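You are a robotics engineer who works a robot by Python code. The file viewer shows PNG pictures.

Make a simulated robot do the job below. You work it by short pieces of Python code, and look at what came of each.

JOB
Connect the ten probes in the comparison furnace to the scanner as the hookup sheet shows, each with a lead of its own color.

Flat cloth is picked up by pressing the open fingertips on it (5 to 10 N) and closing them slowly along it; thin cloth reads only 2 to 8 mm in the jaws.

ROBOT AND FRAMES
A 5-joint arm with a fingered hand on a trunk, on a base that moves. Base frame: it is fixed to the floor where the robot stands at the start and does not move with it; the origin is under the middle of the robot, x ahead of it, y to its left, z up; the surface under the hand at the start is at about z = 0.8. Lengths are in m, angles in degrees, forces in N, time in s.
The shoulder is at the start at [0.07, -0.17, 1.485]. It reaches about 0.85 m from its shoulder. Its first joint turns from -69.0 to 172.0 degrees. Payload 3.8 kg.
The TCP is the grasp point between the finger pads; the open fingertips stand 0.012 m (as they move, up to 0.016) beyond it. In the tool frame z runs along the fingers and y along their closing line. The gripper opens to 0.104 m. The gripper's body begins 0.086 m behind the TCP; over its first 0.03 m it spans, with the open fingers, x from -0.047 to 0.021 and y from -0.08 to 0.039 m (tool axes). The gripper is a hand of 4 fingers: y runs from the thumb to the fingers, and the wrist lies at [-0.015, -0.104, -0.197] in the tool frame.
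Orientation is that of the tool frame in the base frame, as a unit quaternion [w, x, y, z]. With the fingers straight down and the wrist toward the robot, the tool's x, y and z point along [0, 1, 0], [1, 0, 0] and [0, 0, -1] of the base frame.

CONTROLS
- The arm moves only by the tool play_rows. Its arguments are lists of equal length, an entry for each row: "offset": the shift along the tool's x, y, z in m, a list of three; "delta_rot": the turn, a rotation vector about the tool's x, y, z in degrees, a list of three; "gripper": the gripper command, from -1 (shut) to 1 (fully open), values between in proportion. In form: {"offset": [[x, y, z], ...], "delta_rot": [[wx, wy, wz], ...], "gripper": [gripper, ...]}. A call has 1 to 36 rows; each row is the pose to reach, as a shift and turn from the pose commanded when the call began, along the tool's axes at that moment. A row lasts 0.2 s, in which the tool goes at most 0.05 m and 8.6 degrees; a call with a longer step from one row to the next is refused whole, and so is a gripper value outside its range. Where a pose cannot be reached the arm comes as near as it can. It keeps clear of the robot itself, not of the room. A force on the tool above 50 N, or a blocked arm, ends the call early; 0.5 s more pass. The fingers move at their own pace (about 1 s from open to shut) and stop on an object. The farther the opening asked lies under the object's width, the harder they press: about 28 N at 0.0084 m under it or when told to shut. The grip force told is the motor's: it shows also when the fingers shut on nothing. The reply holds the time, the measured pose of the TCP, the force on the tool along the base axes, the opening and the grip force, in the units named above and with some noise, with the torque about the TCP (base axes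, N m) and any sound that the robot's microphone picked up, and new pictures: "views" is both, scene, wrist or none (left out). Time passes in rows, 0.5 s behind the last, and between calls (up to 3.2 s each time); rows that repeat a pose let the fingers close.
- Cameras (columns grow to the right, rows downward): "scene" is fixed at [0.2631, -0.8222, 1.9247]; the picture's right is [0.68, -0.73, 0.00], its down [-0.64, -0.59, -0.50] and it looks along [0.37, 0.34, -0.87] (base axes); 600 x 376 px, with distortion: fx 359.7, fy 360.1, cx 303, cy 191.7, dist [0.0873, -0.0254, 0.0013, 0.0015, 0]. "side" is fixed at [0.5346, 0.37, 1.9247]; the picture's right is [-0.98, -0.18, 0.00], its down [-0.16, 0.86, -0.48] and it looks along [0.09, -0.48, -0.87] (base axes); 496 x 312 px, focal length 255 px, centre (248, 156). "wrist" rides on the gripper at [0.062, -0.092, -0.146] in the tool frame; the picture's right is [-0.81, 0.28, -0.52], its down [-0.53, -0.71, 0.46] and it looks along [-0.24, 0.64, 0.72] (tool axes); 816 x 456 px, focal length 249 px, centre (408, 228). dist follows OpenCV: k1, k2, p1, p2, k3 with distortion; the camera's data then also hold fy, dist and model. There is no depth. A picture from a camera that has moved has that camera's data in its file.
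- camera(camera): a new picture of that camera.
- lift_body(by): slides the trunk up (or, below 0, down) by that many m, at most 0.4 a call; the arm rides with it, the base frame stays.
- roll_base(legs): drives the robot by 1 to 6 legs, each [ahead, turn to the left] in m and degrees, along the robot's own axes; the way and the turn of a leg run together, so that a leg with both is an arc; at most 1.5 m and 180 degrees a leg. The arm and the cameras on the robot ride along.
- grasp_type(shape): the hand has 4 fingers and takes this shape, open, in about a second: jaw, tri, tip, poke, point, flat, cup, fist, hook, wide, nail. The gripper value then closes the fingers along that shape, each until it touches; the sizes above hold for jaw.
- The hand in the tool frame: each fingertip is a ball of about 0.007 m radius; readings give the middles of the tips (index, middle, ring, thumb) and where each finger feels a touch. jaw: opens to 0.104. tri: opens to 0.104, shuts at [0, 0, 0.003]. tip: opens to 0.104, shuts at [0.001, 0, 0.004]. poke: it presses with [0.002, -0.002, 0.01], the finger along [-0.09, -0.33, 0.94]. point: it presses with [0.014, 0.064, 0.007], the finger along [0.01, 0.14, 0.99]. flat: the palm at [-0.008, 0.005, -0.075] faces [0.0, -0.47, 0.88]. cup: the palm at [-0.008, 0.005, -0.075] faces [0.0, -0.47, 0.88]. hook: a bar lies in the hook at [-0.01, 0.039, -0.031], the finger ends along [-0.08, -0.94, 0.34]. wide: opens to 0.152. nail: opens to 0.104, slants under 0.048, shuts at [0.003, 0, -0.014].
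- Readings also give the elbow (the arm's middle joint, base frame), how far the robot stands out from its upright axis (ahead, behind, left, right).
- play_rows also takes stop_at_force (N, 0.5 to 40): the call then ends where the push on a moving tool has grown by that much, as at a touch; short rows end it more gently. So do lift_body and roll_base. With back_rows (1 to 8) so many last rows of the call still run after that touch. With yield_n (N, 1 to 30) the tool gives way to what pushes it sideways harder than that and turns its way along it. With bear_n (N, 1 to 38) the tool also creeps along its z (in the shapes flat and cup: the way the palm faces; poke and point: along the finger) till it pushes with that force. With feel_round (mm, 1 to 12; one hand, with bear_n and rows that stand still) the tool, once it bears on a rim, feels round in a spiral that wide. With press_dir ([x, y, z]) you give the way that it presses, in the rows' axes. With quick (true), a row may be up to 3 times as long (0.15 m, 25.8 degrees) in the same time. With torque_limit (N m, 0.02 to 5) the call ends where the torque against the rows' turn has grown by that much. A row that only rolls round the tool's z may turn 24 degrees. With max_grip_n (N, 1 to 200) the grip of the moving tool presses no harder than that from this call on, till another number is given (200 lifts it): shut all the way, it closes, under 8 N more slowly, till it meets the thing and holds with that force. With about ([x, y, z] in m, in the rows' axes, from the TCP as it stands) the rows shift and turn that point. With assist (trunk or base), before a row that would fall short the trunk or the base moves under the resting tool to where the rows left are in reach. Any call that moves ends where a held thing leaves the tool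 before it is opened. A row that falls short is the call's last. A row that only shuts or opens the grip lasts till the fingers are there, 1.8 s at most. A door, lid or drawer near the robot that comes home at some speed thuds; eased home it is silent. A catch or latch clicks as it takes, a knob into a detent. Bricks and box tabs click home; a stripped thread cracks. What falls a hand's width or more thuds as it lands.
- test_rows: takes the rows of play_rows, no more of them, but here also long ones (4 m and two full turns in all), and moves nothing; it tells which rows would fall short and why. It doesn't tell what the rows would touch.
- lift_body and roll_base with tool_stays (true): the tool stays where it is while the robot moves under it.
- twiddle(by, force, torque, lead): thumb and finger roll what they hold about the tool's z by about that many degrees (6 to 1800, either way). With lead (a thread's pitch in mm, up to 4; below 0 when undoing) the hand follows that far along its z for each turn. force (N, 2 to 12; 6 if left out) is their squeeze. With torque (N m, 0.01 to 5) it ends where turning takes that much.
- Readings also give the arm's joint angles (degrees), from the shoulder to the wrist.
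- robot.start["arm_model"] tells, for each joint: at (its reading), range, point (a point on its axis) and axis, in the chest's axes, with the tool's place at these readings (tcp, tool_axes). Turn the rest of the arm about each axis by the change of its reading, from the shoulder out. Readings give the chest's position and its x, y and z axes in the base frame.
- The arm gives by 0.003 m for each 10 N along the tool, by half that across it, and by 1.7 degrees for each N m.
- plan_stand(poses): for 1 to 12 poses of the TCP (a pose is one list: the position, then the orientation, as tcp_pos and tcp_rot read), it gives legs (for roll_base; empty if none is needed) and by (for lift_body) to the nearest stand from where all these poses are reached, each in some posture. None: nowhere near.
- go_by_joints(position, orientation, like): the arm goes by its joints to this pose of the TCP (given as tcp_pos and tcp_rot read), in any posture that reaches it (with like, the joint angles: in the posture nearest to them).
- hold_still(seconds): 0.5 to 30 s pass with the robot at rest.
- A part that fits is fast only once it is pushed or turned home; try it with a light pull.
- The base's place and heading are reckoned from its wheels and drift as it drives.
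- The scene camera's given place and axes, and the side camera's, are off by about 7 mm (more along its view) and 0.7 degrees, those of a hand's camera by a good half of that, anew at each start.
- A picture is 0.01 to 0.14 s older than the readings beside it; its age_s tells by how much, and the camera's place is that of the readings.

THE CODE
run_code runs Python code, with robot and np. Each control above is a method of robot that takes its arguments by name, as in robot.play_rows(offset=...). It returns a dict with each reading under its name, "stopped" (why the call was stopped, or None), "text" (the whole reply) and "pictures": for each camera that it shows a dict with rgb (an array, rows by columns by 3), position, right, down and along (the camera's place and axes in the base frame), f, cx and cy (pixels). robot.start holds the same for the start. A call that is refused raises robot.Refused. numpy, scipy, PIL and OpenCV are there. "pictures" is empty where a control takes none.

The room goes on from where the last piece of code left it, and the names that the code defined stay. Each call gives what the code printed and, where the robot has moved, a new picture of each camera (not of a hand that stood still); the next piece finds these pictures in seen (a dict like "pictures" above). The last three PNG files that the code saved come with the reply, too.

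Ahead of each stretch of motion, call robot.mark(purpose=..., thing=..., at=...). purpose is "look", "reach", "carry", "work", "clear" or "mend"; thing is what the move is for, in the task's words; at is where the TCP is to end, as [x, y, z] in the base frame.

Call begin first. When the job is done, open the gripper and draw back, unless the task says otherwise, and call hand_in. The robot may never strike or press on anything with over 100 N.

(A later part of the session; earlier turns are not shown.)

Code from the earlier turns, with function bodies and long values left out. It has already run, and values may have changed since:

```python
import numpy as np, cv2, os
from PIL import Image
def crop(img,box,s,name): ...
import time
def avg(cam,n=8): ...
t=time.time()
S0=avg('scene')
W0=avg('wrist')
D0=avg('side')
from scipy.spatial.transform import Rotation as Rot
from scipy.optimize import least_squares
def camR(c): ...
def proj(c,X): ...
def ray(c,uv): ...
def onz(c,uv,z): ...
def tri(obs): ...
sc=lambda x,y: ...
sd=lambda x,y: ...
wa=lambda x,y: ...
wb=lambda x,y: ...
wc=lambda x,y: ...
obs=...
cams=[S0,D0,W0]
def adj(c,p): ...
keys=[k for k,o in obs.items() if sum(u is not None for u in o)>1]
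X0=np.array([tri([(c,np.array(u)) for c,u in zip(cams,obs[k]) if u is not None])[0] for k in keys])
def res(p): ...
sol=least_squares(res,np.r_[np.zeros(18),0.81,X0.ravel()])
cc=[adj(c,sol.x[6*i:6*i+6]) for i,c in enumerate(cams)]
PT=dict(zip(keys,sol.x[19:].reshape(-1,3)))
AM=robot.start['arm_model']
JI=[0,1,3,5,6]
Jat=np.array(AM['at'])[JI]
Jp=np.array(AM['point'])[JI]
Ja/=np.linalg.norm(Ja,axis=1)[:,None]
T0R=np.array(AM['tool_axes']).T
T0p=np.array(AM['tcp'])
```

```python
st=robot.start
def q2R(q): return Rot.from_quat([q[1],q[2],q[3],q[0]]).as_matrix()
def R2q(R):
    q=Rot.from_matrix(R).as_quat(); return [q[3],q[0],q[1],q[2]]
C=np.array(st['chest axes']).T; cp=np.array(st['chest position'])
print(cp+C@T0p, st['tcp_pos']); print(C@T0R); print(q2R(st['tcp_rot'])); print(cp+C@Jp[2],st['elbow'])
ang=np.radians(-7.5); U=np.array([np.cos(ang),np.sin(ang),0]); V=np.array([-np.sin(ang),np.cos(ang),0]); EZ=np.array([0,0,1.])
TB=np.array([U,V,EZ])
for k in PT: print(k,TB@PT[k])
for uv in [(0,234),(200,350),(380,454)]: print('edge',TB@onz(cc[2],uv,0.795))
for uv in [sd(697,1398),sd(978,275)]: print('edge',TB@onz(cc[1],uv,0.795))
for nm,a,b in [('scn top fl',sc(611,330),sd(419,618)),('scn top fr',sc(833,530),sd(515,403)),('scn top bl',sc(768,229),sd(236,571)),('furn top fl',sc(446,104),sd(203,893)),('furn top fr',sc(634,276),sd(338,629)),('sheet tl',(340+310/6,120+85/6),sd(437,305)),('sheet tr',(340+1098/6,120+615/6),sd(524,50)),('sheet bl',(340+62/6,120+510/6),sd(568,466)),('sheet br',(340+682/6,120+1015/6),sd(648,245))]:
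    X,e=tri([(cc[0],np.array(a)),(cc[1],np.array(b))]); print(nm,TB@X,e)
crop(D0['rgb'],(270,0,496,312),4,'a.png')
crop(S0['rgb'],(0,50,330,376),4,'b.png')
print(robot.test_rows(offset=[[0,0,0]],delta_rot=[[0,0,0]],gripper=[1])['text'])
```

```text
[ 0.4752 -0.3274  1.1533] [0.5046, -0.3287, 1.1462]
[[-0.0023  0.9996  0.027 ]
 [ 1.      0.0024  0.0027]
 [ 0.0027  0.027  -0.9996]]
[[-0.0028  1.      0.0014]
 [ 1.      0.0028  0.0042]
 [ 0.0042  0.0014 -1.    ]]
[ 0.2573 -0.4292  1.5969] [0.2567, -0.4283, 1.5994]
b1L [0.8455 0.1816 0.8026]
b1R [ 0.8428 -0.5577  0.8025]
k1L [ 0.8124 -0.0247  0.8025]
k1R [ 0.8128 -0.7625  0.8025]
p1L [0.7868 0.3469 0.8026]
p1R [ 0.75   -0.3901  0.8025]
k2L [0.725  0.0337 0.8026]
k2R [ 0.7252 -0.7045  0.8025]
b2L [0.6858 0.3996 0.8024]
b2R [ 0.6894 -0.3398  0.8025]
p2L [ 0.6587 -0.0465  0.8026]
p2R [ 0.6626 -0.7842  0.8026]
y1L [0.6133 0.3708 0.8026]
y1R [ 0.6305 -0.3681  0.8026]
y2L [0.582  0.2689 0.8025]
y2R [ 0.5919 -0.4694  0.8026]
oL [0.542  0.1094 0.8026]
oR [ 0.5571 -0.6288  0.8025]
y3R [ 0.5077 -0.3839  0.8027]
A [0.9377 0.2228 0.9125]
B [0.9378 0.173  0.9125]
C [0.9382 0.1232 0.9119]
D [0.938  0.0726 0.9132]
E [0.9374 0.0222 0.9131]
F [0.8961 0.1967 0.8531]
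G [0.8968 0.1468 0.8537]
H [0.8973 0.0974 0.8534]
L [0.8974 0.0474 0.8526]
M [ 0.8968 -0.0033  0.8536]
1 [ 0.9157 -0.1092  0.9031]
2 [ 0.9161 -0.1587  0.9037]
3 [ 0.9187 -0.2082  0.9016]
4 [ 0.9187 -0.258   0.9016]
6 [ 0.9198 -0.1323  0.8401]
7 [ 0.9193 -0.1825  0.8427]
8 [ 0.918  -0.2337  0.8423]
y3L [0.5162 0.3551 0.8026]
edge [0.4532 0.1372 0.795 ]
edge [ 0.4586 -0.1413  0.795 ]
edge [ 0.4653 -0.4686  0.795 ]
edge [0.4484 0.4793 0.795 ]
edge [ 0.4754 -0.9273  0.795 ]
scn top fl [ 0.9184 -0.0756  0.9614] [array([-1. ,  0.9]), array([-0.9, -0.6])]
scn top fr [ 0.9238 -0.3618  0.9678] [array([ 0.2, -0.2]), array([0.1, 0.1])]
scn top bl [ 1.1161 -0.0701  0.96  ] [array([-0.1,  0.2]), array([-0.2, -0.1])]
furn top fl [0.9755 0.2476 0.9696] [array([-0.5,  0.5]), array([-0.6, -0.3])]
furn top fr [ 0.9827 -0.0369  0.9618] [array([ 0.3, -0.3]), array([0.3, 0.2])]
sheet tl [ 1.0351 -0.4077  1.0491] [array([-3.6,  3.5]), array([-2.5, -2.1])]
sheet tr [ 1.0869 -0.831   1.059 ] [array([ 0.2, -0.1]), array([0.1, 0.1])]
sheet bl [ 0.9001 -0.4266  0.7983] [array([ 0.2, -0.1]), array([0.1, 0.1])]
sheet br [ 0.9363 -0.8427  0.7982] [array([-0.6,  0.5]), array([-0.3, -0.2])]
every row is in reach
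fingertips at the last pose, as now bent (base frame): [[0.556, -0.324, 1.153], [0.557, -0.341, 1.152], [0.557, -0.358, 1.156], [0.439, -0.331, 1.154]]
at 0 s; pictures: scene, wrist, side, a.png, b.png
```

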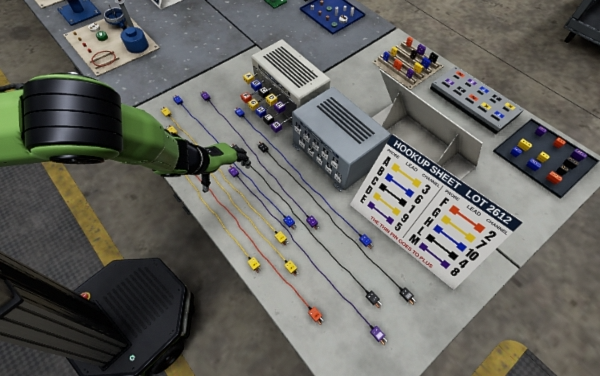

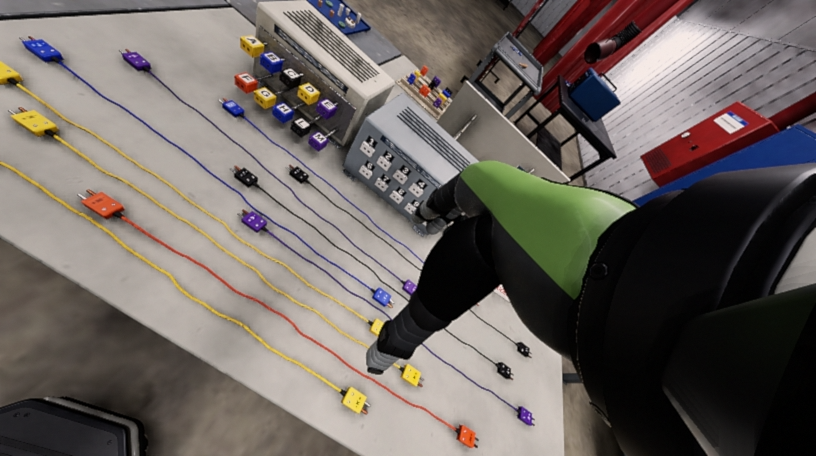

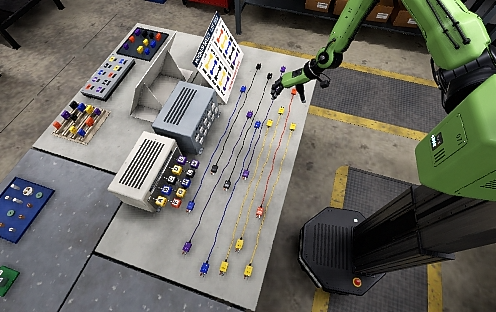

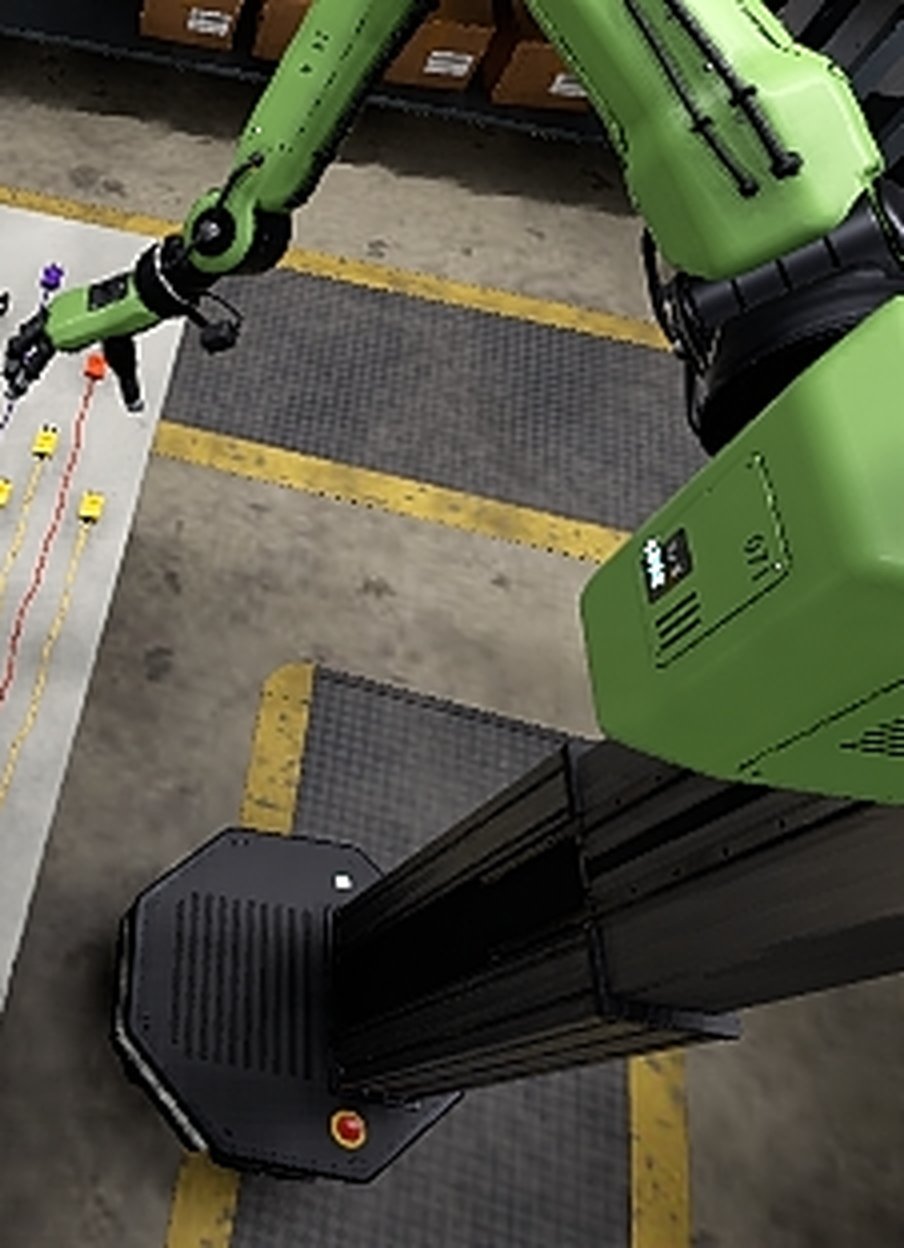

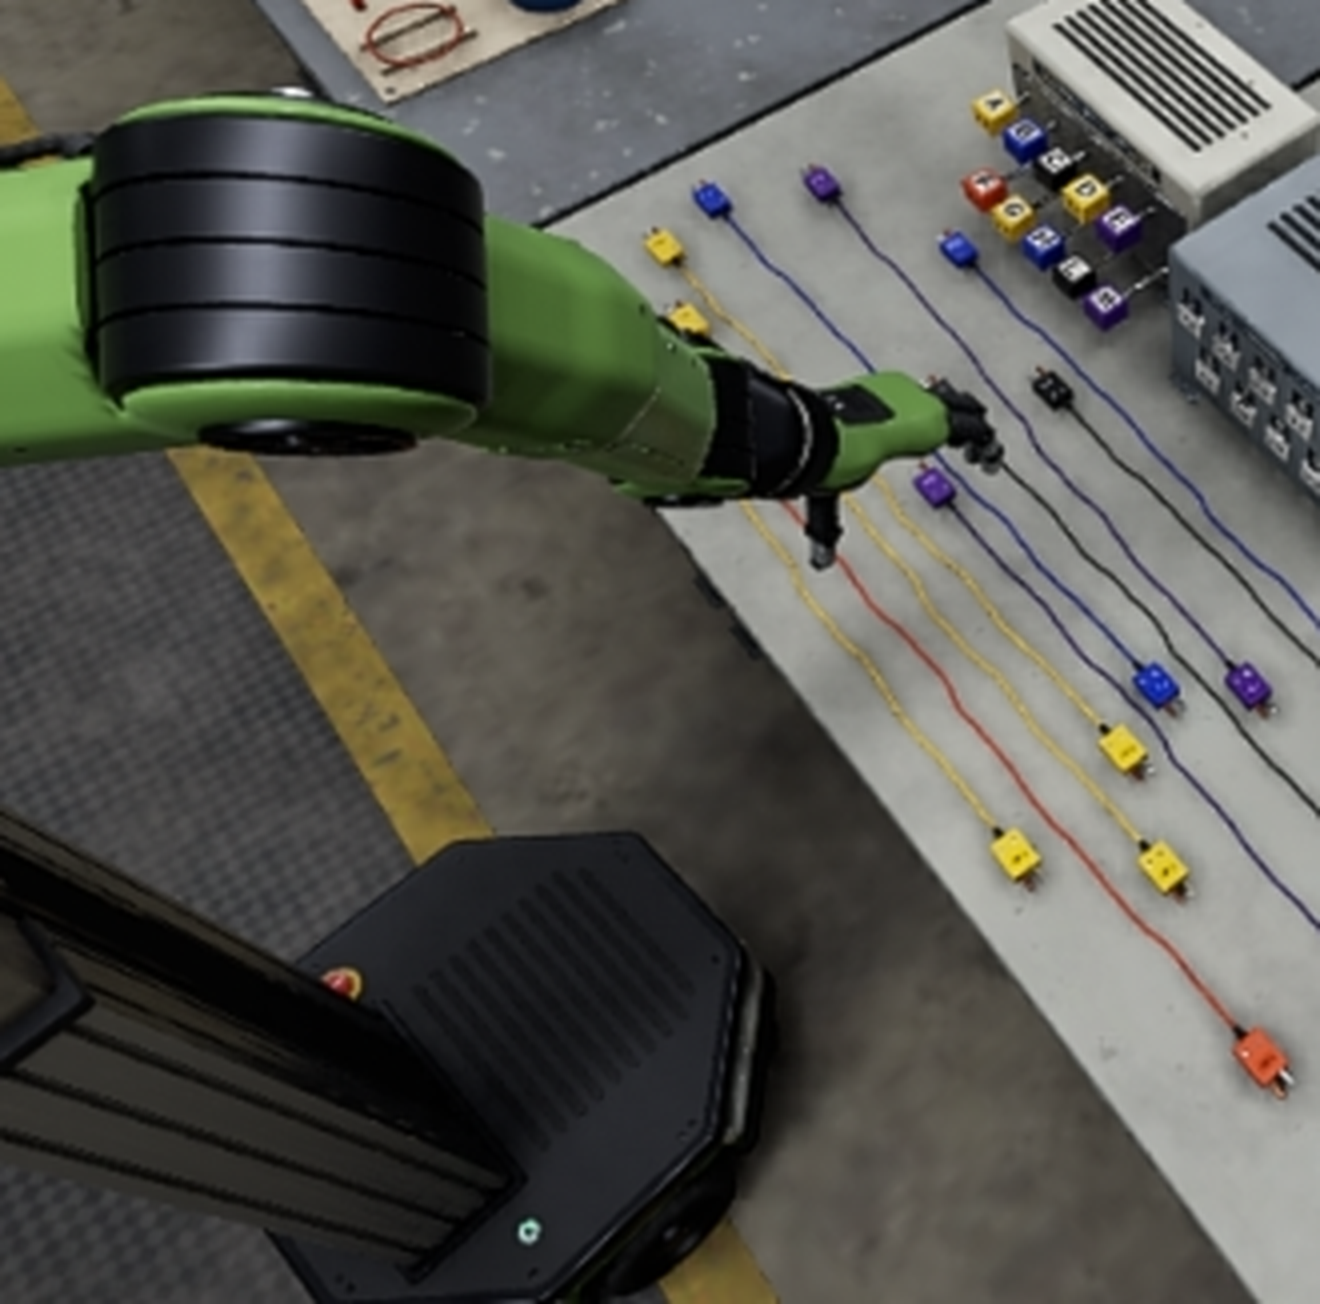

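```python
def rotm(a,deg): return Rot.from_rotvec(np.asarray(a)*np.radians(deg)).as_matrix()
# unwind to zero configuration
def chain(q,Jp=Jp,Ja=Ja,at=Jat):
    R=np.eye(3);t=np.zeros(3);out=[]
    for i in range(5):
        out.append((R@Jp[i]+t,R@Ja[i]))
        Ri=rotm(Ja[i],q[i]-at[i]); t=R@(Jp[i]-Ri@Jp[i])+t; R=R@Ri
    return out,R@T0p+t,R@T0R
o,p,R=chain(np.zeros(5))
for x in o: print(x)
print(p);print(R)
for poses in [[[0.85,0.0,0.85]+R2q(np.array([[1,0,0],[0,-1,0],[0,0,-1.]]))]]:
    print(robot.plan_stand(poses=poses)['text'])
print(robot.test_rows(offset=[[0,0.5,0.2]],delta_rot=[[0,0,0]],gripper=[1])['text'])
print(robot.test_rows(offset=[[0,0.0,0.2]],delta_rot=[[0,0,0]],gripper=[1])['text'])
print(robot.test_rows(offset=[[0,0.0,0.02*i] for i in range(1,15)],delta_rot=[[0,0,0]]*14,gripper=[1]*14)['text'])
```

```text
(array([ 0.0328, -0.1   , -0.0031]), array([ 0.    , -1.    ,  0.0003]))
(array([ 0.0328, -0.1692, -0.0031]), array([-0.9997, -0.    , -0.0252]))
(array([ 0.071 , -0.1693, -0.3417]), array([ 0.    , -1.    ,  0.0003]))
(array([ 0.0485, -0.1694, -0.6258]), array([ 0.    , -1.    ,  0.0003]))
(array([ 0.0499, -0.1695, -0.6809]), array([ 0.0252, -0.0003, -0.9997]))
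[ 0.0189 -0.1545 -0.847 ]
[[-0.0001  0.8135 -0.5815]
 [ 1.     -0.0001 -0.0004]
 [-0.0004 -0.5815 -0.8135]]
legs: None
by: None
would fall short: row 1 (row 1: the arm can't take that pose from this posture; short by 0.535 m and 0.0 degrees; no clear posture reaches the last pose from here; with assist the robot looks for a place from which the rows are in reach)
fingertips at the last pose, as now bent (base frame): [[1.056, -0.323, 0.954], [1.057, -0.34, 0.953], [1.057, -0.357, 0.957], [0.939, -0.329, 0.955]]
would fall short: row 1 (row 1: the arm can't take that pose from this posture; short by 0.197 m and 0.0 degrees; the last pose is in reach with the trunk moved by -0.2 m; with assist the robot looks for a place from which the rows are in reach)
fingertips at the last pose, as now bent (base frame): [[0.556, -0.324, 0.953], [0.557, -0.341, 0.952], [0.557, -0.358, 0.956], [0.439, -0.33, 0.954]]
would fall short: row 1, 2, 3, 4, 5, 6, 7, 8, 9, 10, 11, 12, 13, 14 (row 1: the arm can't take that pose from this posture; short by 0.017 m and 0.0 degrees; no clear posture reaches the last pose from here; with assist the robot looks for a place from which the rows are in reach)
fingertips at the last pose, as now bent (base frame): [[0.556, -0.324, 0.873], [0.557, -0.341, 0.872], [0.557, -0.358, 0.876], [0.439, -0.33, 0.874]]
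at 0 s; pictures: scene, wrist, side
```

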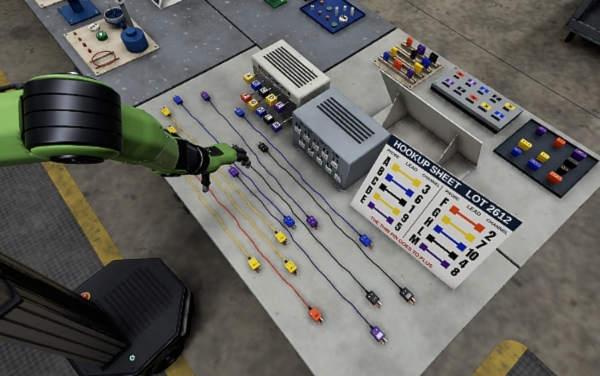

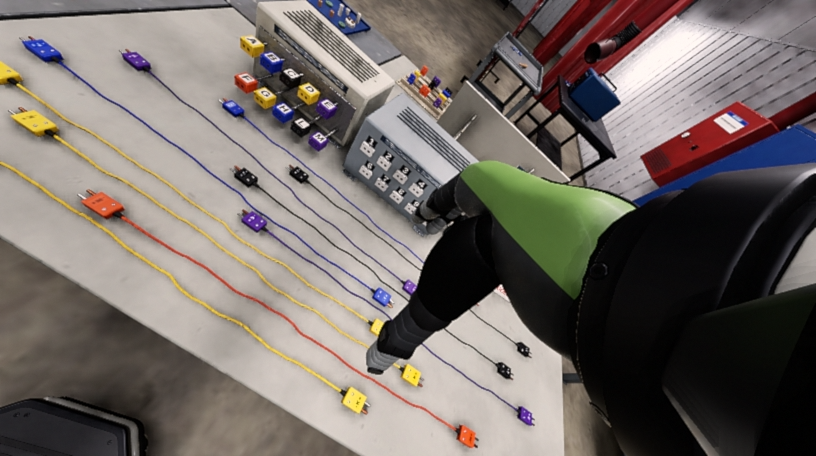

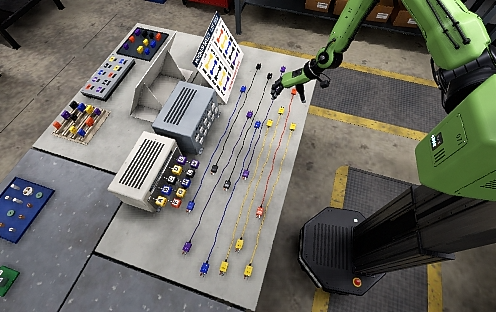

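```python
# upright arm model
Ry=rotm([0,1,0],1.44)
o,p,R=chain(np.zeros(5))
S_=o[1][0]
EL0=Ry@(o[2][0]-S_); WR0=Ry@(o[3][0]-S_); TP0=Ry@(p-o[3][0]); TR0=Ry@R
print(EL0,WR0,TP0,TR0)
EL0[1]=0;WR0[1]=0; FA0=WR0-EL0; L2=np.linalg.norm(FA0)
SH=np.array([0.0705,-0.1692,-0.003])
WT=-TR0.T@TP0; AT=TR0.T@np.array([0,0,-1.]); print(WT,AT)
def Rq(ax,a):
    a=np.radians(a);c,s=np.cos(a),np.sin(a)
    if ax=='-y': return np.array([[c,0,-s],[0,1,0],[s,0,c]])
    if ax=='-x': return np.array([[1,0,0],[0,c,s],[0,-s,c]])
    if ax=='-z': return np.array([[c,s,0],[-s,c,0],[0,0,1]])
def fk(q):
    R2=Rq('-y',q[0])@Rq('-x',q[1]); E=SH+R2@EL0; R3=R2@Rq('-y',q[2]); W=E+R3@FA0
    R5=R3@Rq('-y',q[3])@Rq('-z',q[4])
    return E,W,W+R5@TP0,R5@TR0
def jq(r): return np.array(r['joint angles'])[JI]
E,W,p,R=fk(jq(st)); print(cp+C@p,st['tcp_pos'],Rot.from_matrix((C@R)@q2R(st['tcp_rot']).T).as_rotvec(degrees=True))
QLO=np.array([-66,-23,2,-115,-172.]);QHI=np.array([170,147,144,115,172.])
def ik_res(Wc,Rc,sn,sb):
    # vectorised: Wc (N,3) wrist rel. shoulder in chest axes, Rc (N,3,3) or (3,3); returns residual and joints
    a=Rc@AT; a=np.broadcast_to(a,Wc.shape)
    n=np.cross(Wc,a); nn=np.linalg.norm(n,axis=-1,keepdims=True); n=sn*n/nn   # n = R2 @ ey
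    q2=sb*np.degrees(np.arccos(np.clip(n[...,1],-1,1)))
    s2=np.sin(np.radians(q2))
    q1=np.degrees(np.arctan2(n[...,0]/s2,-n[...,2]/s2)); q1=(q1+128)%360-128
    c1,s1=np.cos(np.radians(q1)),np.sin(np.radians(q1)); c2=n[...,1]
    ex=np.stack([c1,0*c1,s1],-1); ez=np.cross(ex,n)
    wx=(Wc*ex).sum(-1)-EL0[0]; wz=(Wc*ez).sum(-1)-EL0[2]
    g=np.hypot(wx,wz)-L2
    q3=np.degrees(np.arctan2(wx,-wz)-np.arctan2(FA0[0],-FA0[2])); q3=(q3+180)%360-180
    ha=np.arctan2((a*ex).sum(-1),-(a*ez).sum(-1)); q4=(np.degrees(ha)-q3+180)%360-180
    hx=ex*np.cos(ha)[...,None]+ez*np.sin(ha)[...,None]
    x5=np.broadcast_to(Rc@TR0[0],Wc.shape)
    q5=np.degrees(np.arctan2(-(x5*n).sum(-1),(x5*hx).sum(-1)))
    return g,np.stack([q1,q2,q3,q4,q5],-1),nn[...,0]
for sn in(1,-1):
    for sb in (1,-1): print(ik_res((W-SH)[None],R,sn,sb))
```

```text
[ 0.0297 -0.0001 -0.3395] [ 0.0001 -0.0002 -0.6229] [-0.0352  0.0149 -0.2204] [[-0.0001  0.7986 -0.6017]
 [ 1.     -0.0001 -0.0004]
 [-0.0004 -0.6017 -0.7986]]
[-0.015  -0.1045 -0.1972] [0.0004 0.6017 0.7986]
[ 0.5042 -0.3272  1.1422] [0.5046, -0.3287, 1.1462] [-0.0637  0.0075 -0.0194]
(array([0.0554]), array([[ 128.7001,   50.2001, -103.2406,   12.9405,  -50.2017]]), array([0.229]))
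(array([0.3396]), array([[-51.2999, -50.2001, 161.1594, -71.4595, -50.2017]]), array([0.229]))
(array([0.]), array([[-51.2999, 129.7999, 119.1   , -28.8   , 129.7983]]), array([0.229]))
(array([0.3668]), array([[ 128.7001, -129.7999, -144.4868,   54.7869,  129.7983]]), array([0.229]))
at 0 s; pictures: none, as the robot has not moved
```

```python
import matplotlib
```

```text
Traceback (most recent call last):
  File "code8", line 2, in <module>
    import matplotlib
ModuleNotFoundError: No module named 'matplotlib'
at 0 s; pictures: none, as the robot has not moved
```

```python
def toolR(e1,opt,th,roll=0):
    e1=np.asarray(e1,float);e1=e1/np.linalg.norm(e1); e2=np.cross(EZ,e1); e2/=np.linalg.norm(e2); e3=np.cross(e1,e2)
    y=-e2 if opt=='L' else e2; t=np.radians(th); z=np.sin(t)*e1-np.cos(t)*e3
    R=np.array([np.cross(y,z),y,z]).T
    return rotm(e1,roll)@R
HS=np.arange(0.70,1.50,0.01)
def solve_h(p,R,base,tilt=1.44):
    # all in one frame; base=(x,y,heading); returns list of (h,q,cond)
    Cb=rotm(EZ,base[2])@rotm([0,1,0],tilt)
    Wp=p+R@WT
    cps=np.array([base[0],base[1],0])+np.outer(HS,Cb[:,2])
    Wc=(Wp-cps)@Cb-SH; Rc=Cb.T@R; out=[]
    for sn in (1,-1):
        for sb in (1,-1):
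            g,q,nn=ik_res(Wc,Rc,sn,sb)
            for i in np.where((g[:-1]*g[1:]<0)&(np.abs(g[:-1]-g[1:])<0.08))[0]:
                t=g[i]/(g[i]-g[i+1]); 
                if np.abs(q[i+1]-q[i]).max()>60: continue
                qq=q[i]+t*(q[i+1]-q[i])
                if (qq>QLO+2).all() and (qq<QHI-2).all(): out.append((HS[i]+0.01*t,qq,(g[i+1]-g[i])/0.01,np.abs(q[i+1]-q[i]).max()))
    return out
def fmap(p,R,ub,vs,ps):
    im=np.full((len(ps),len(vs),3),255,np.uint8)
    for i,ps_ in enumerate(ps):
        for j,v in enumerate(vs):
            s=solve_h(p,R,(ub,v,ps_))
            if s:
                s=max(s,key=lambda x:x[0]); t=int(np.clip((s[0]-0.9)/0.6,0,1)*255)
                im[i,j]=(t,60,0) if s[1][1]>90 else (0,t,255-t//2)
    return im
vs=np.arange(0.8,-1.01,-0.05); ps=np.arange(120,-121,-10)
def sheet(targets,ths,ub,name):
    rows=[]
    for nm,p,e1,opt in targets:
        row=[]
        for th in ths:
            im=cv2.resize(fmap(np.array(p),toolR(e1,opt,th),ub,vs,ps),None,fx=8,fy=8,interpolation=cv2.INTER_NEAREST)
            cv2.line(im,(16*8+4,0),(16*8+4,999),(150,150,150));cv2.line(im,(0,12*8+4),(999,12*8+4),(150,150,150))
            cv2.putText(im,f'{nm} {opt} {th}',(3,195),0,0.5,(0,0,0),1); cv2.rectangle(im,(0,0),(im.shape[1]-1,im.shape[0]-1),(0,0,0))
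            row.append(im)
        rows.append(np.hstack(row))
    Image.fromarray(np.vstack(rows)).save(name)
ths=[0,15,30,45,60]
for opt,nm in (('L','a.png'),('R','b.png')):
    sheet([('H',(0.86,0.1,0.84),(1,0,0),opt),('8',(0.89,-0.23,0.84),(1,0,0),opt),('b1L',(0.845,0.18,0.8),(0,1,0),opt),('y2L',(0.58,0.27,0.8),(0,1,0),opt),('b1R',(0.845,-0.56,0.8),(0,-1,0),opt),('y2R',(0.59,-0.47,0.8),(0,-1,0),opt)],ths,0.14,nm)
```

```text
at 0 s; pictures: a.png, b.png
```

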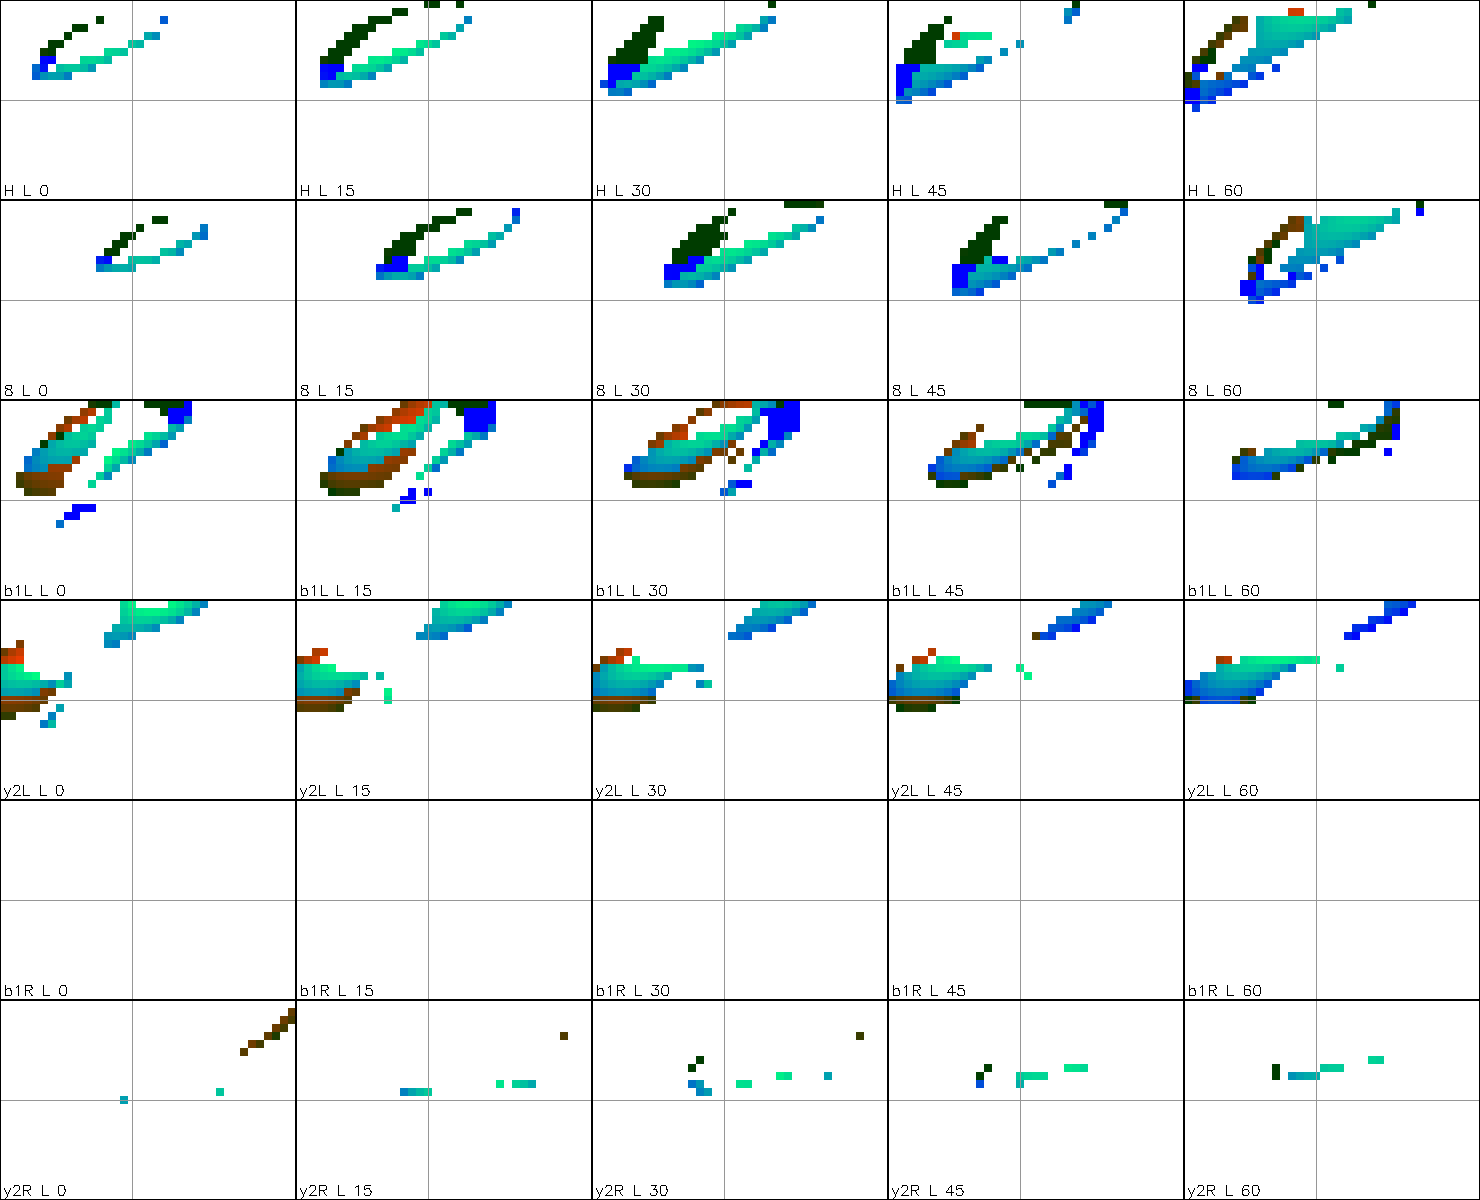

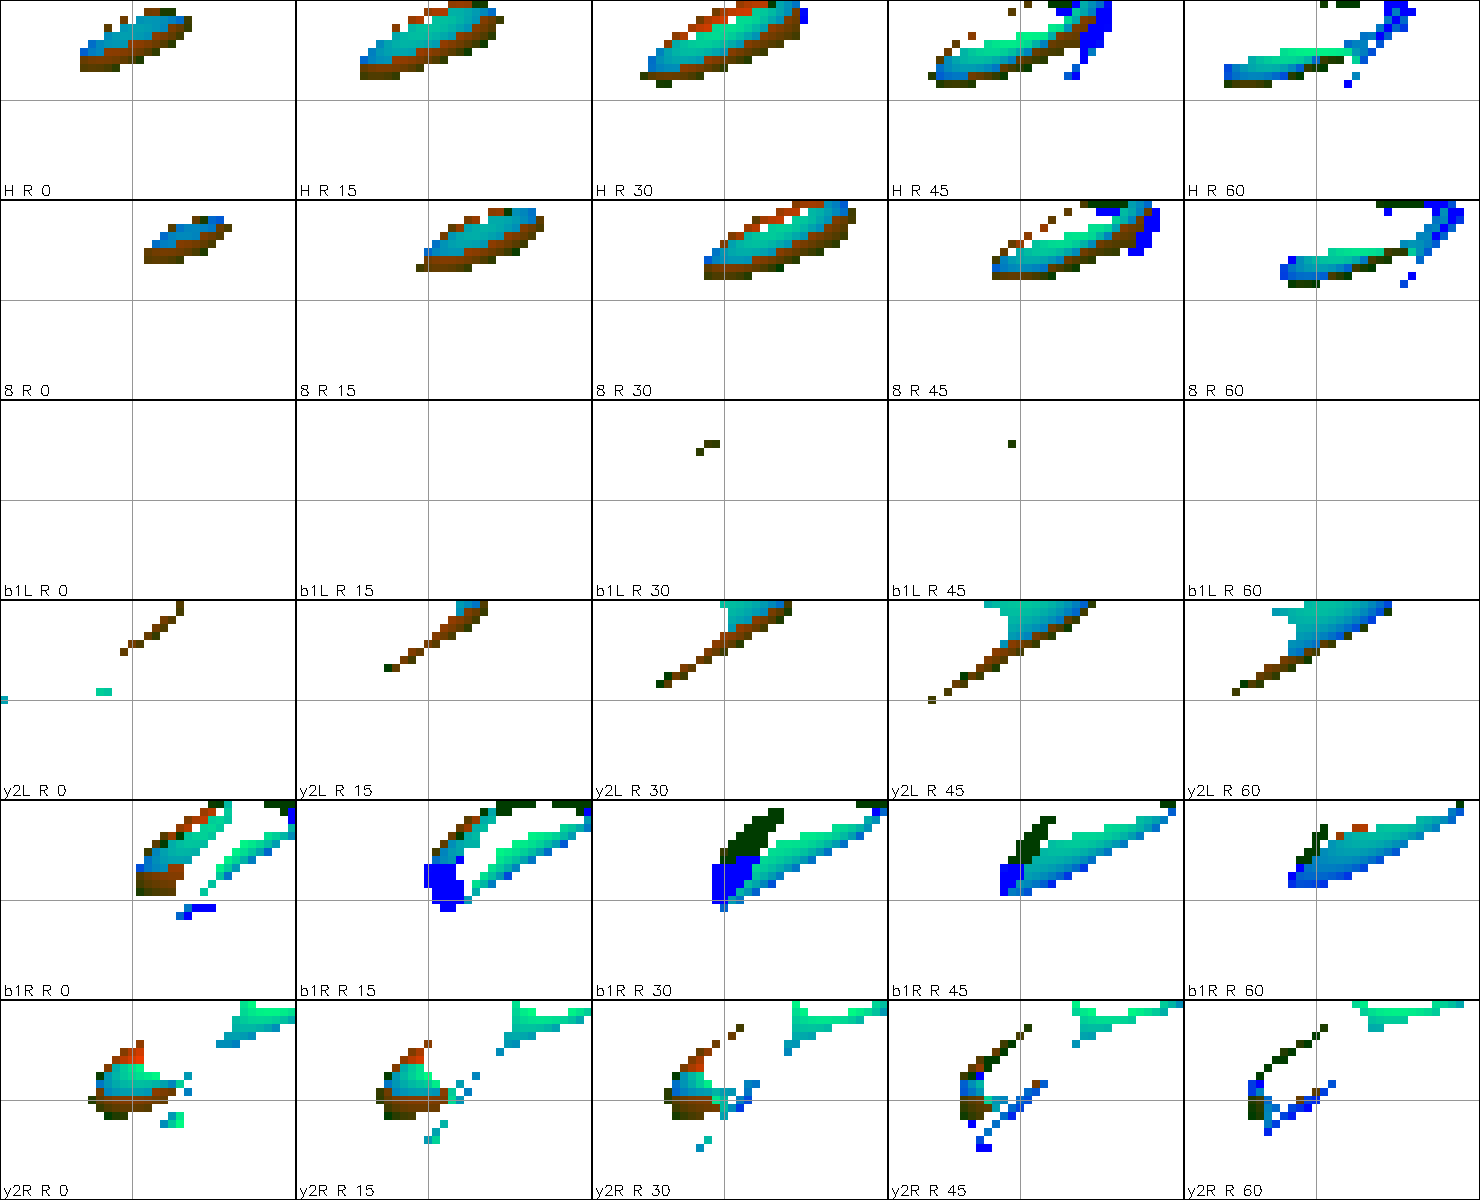

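```python
def tr(off,rot=None):
    off=np.atleast_2d(off); rot=np.zeros_like(off) if rot is None else np.atleast_2d(rot)
    return robot.test_rows(offset=off.tolist(),delta_rot=rot.tolist(),gripper=[1]*len(off))
for ax in range(3):
    for d in (-0.05,-0.02,-0.01,-0.004,0.004,0.01,0.02,0.05):
        o=np.zeros(3);o[ax]=d
        Rt=R; Wc=W-SH+Rt@o
        g=ik_res(Wc[None],R,-1,1)[0][0]
        print(ax,d,round(g,4),tr(o)['text'].split('\n')[0][:200])
```

```text
0 -0.05 -0.0133 would fall short: row 1 (row 1: the arm can't take that pose from this posture; short by 0.031 m and 0.0 degrees; no clear posture reaches the last pose from here; with assist the robot looks for a pl
0 -0.02 -0.0058 every row is in reach
0 -0.01 -0.003 every row is in reach
0 -0.004 -0.0012 every row is in reach
0 0.004 0.0012 every row is in reach
0 0.01 0.0031 every row is in reach
0 0.02 0.0062 every row is in reach
0 0.05 0.016 would fall short: row 1 (row 1: the arm can't take that pose from this posture; short by 0.021 m and 1.0 degrees; no clear posture reaches the last pose from here; with assist the robot looks for a pl
1 -0.05 -0.0168 would fall short: row 1 (row 1: the arm can't take that pose from this posture; short by 0.044 m and 0.0 degrees; no clear posture reaches the last pose from here; it does with the tool turned by [11.
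1 -0.02 -0.007 would fall short: row 1 (row 1: the arm can't take that pose from this posture; short by 0.011 m and 0.0 degrees; no clear posture reaches the last pose from here; it does with the tool turned by [0.0
1 -0.01 -0.0035 every row is in reach
1 -0.004 -0.0014 every row is in reach
1 0.004 0.0014 every row is in reach
1 0.01 0.0037 every row is in reach
1 0.02 0.0074 would fall short: row 1 (row 1: the arm can't take that pose from this posture; short by 0.011 m and 0.0 degrees; no clear posture reaches the last pose from here; it does with the tool turned by [-21
1 0.05 0.0196 would fall short: row 1 (row 1: the arm can't take that pose from this posture; short by 0.038 m and 0.0 degrees; no clear posture reaches the last pose from here; with assist the robot looks for a pl
2 -0.05 -0.0445 would fall short: row 1 (row 1: the arm can't take that pose from this posture; short by 0.049 m and 0.0 degrees; no clear posture reaches the last pose from here; with assist the robot looks for a pl
2 -0.02 -0.0177 would fall short: row 1 (row 1: the arm can't take that pose from this posture; short by 0.019 m and 0.0 degrees; no clear posture reaches the last pose from here; with assist the robot looks for a pl
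2 -0.01 -0.0088 would fall short: row 1 (row 1: the arm can't take that pose from this posture; short by 0.009 m and 0.0 degrees; no clear posture reaches the last pose from here; it does with the tool turned by [-21
2 -0.004 -0.0035 every row is in reach
2 0.004 0.0035 every row is in reach
2 0.01 0.0088 would fall short: row 1 (row 1: the arm can't take that pose from this posture; short by 0.007 m and 0.0 degrees; no clear posture reaches the last pose from here; it does with the tool turned by [-21
2 0.02 0.0176 would fall short: row 1 (row 1: the arm can't take that pose from this posture; short by 0.017 m and 0.0 degrees; no clear posture reaches the last pose from here; it does with the tool turned by [-21
2 0.05 0.0436 would fall short: row 1 (row 1: the arm can't take that pose from this posture; short by 0.047 m and 0.0 degrees; the last pose is in reach with the trunk moved by -0.05 m; with assist the robot looks
at 0 s; pictures: scene, wrist, side
```

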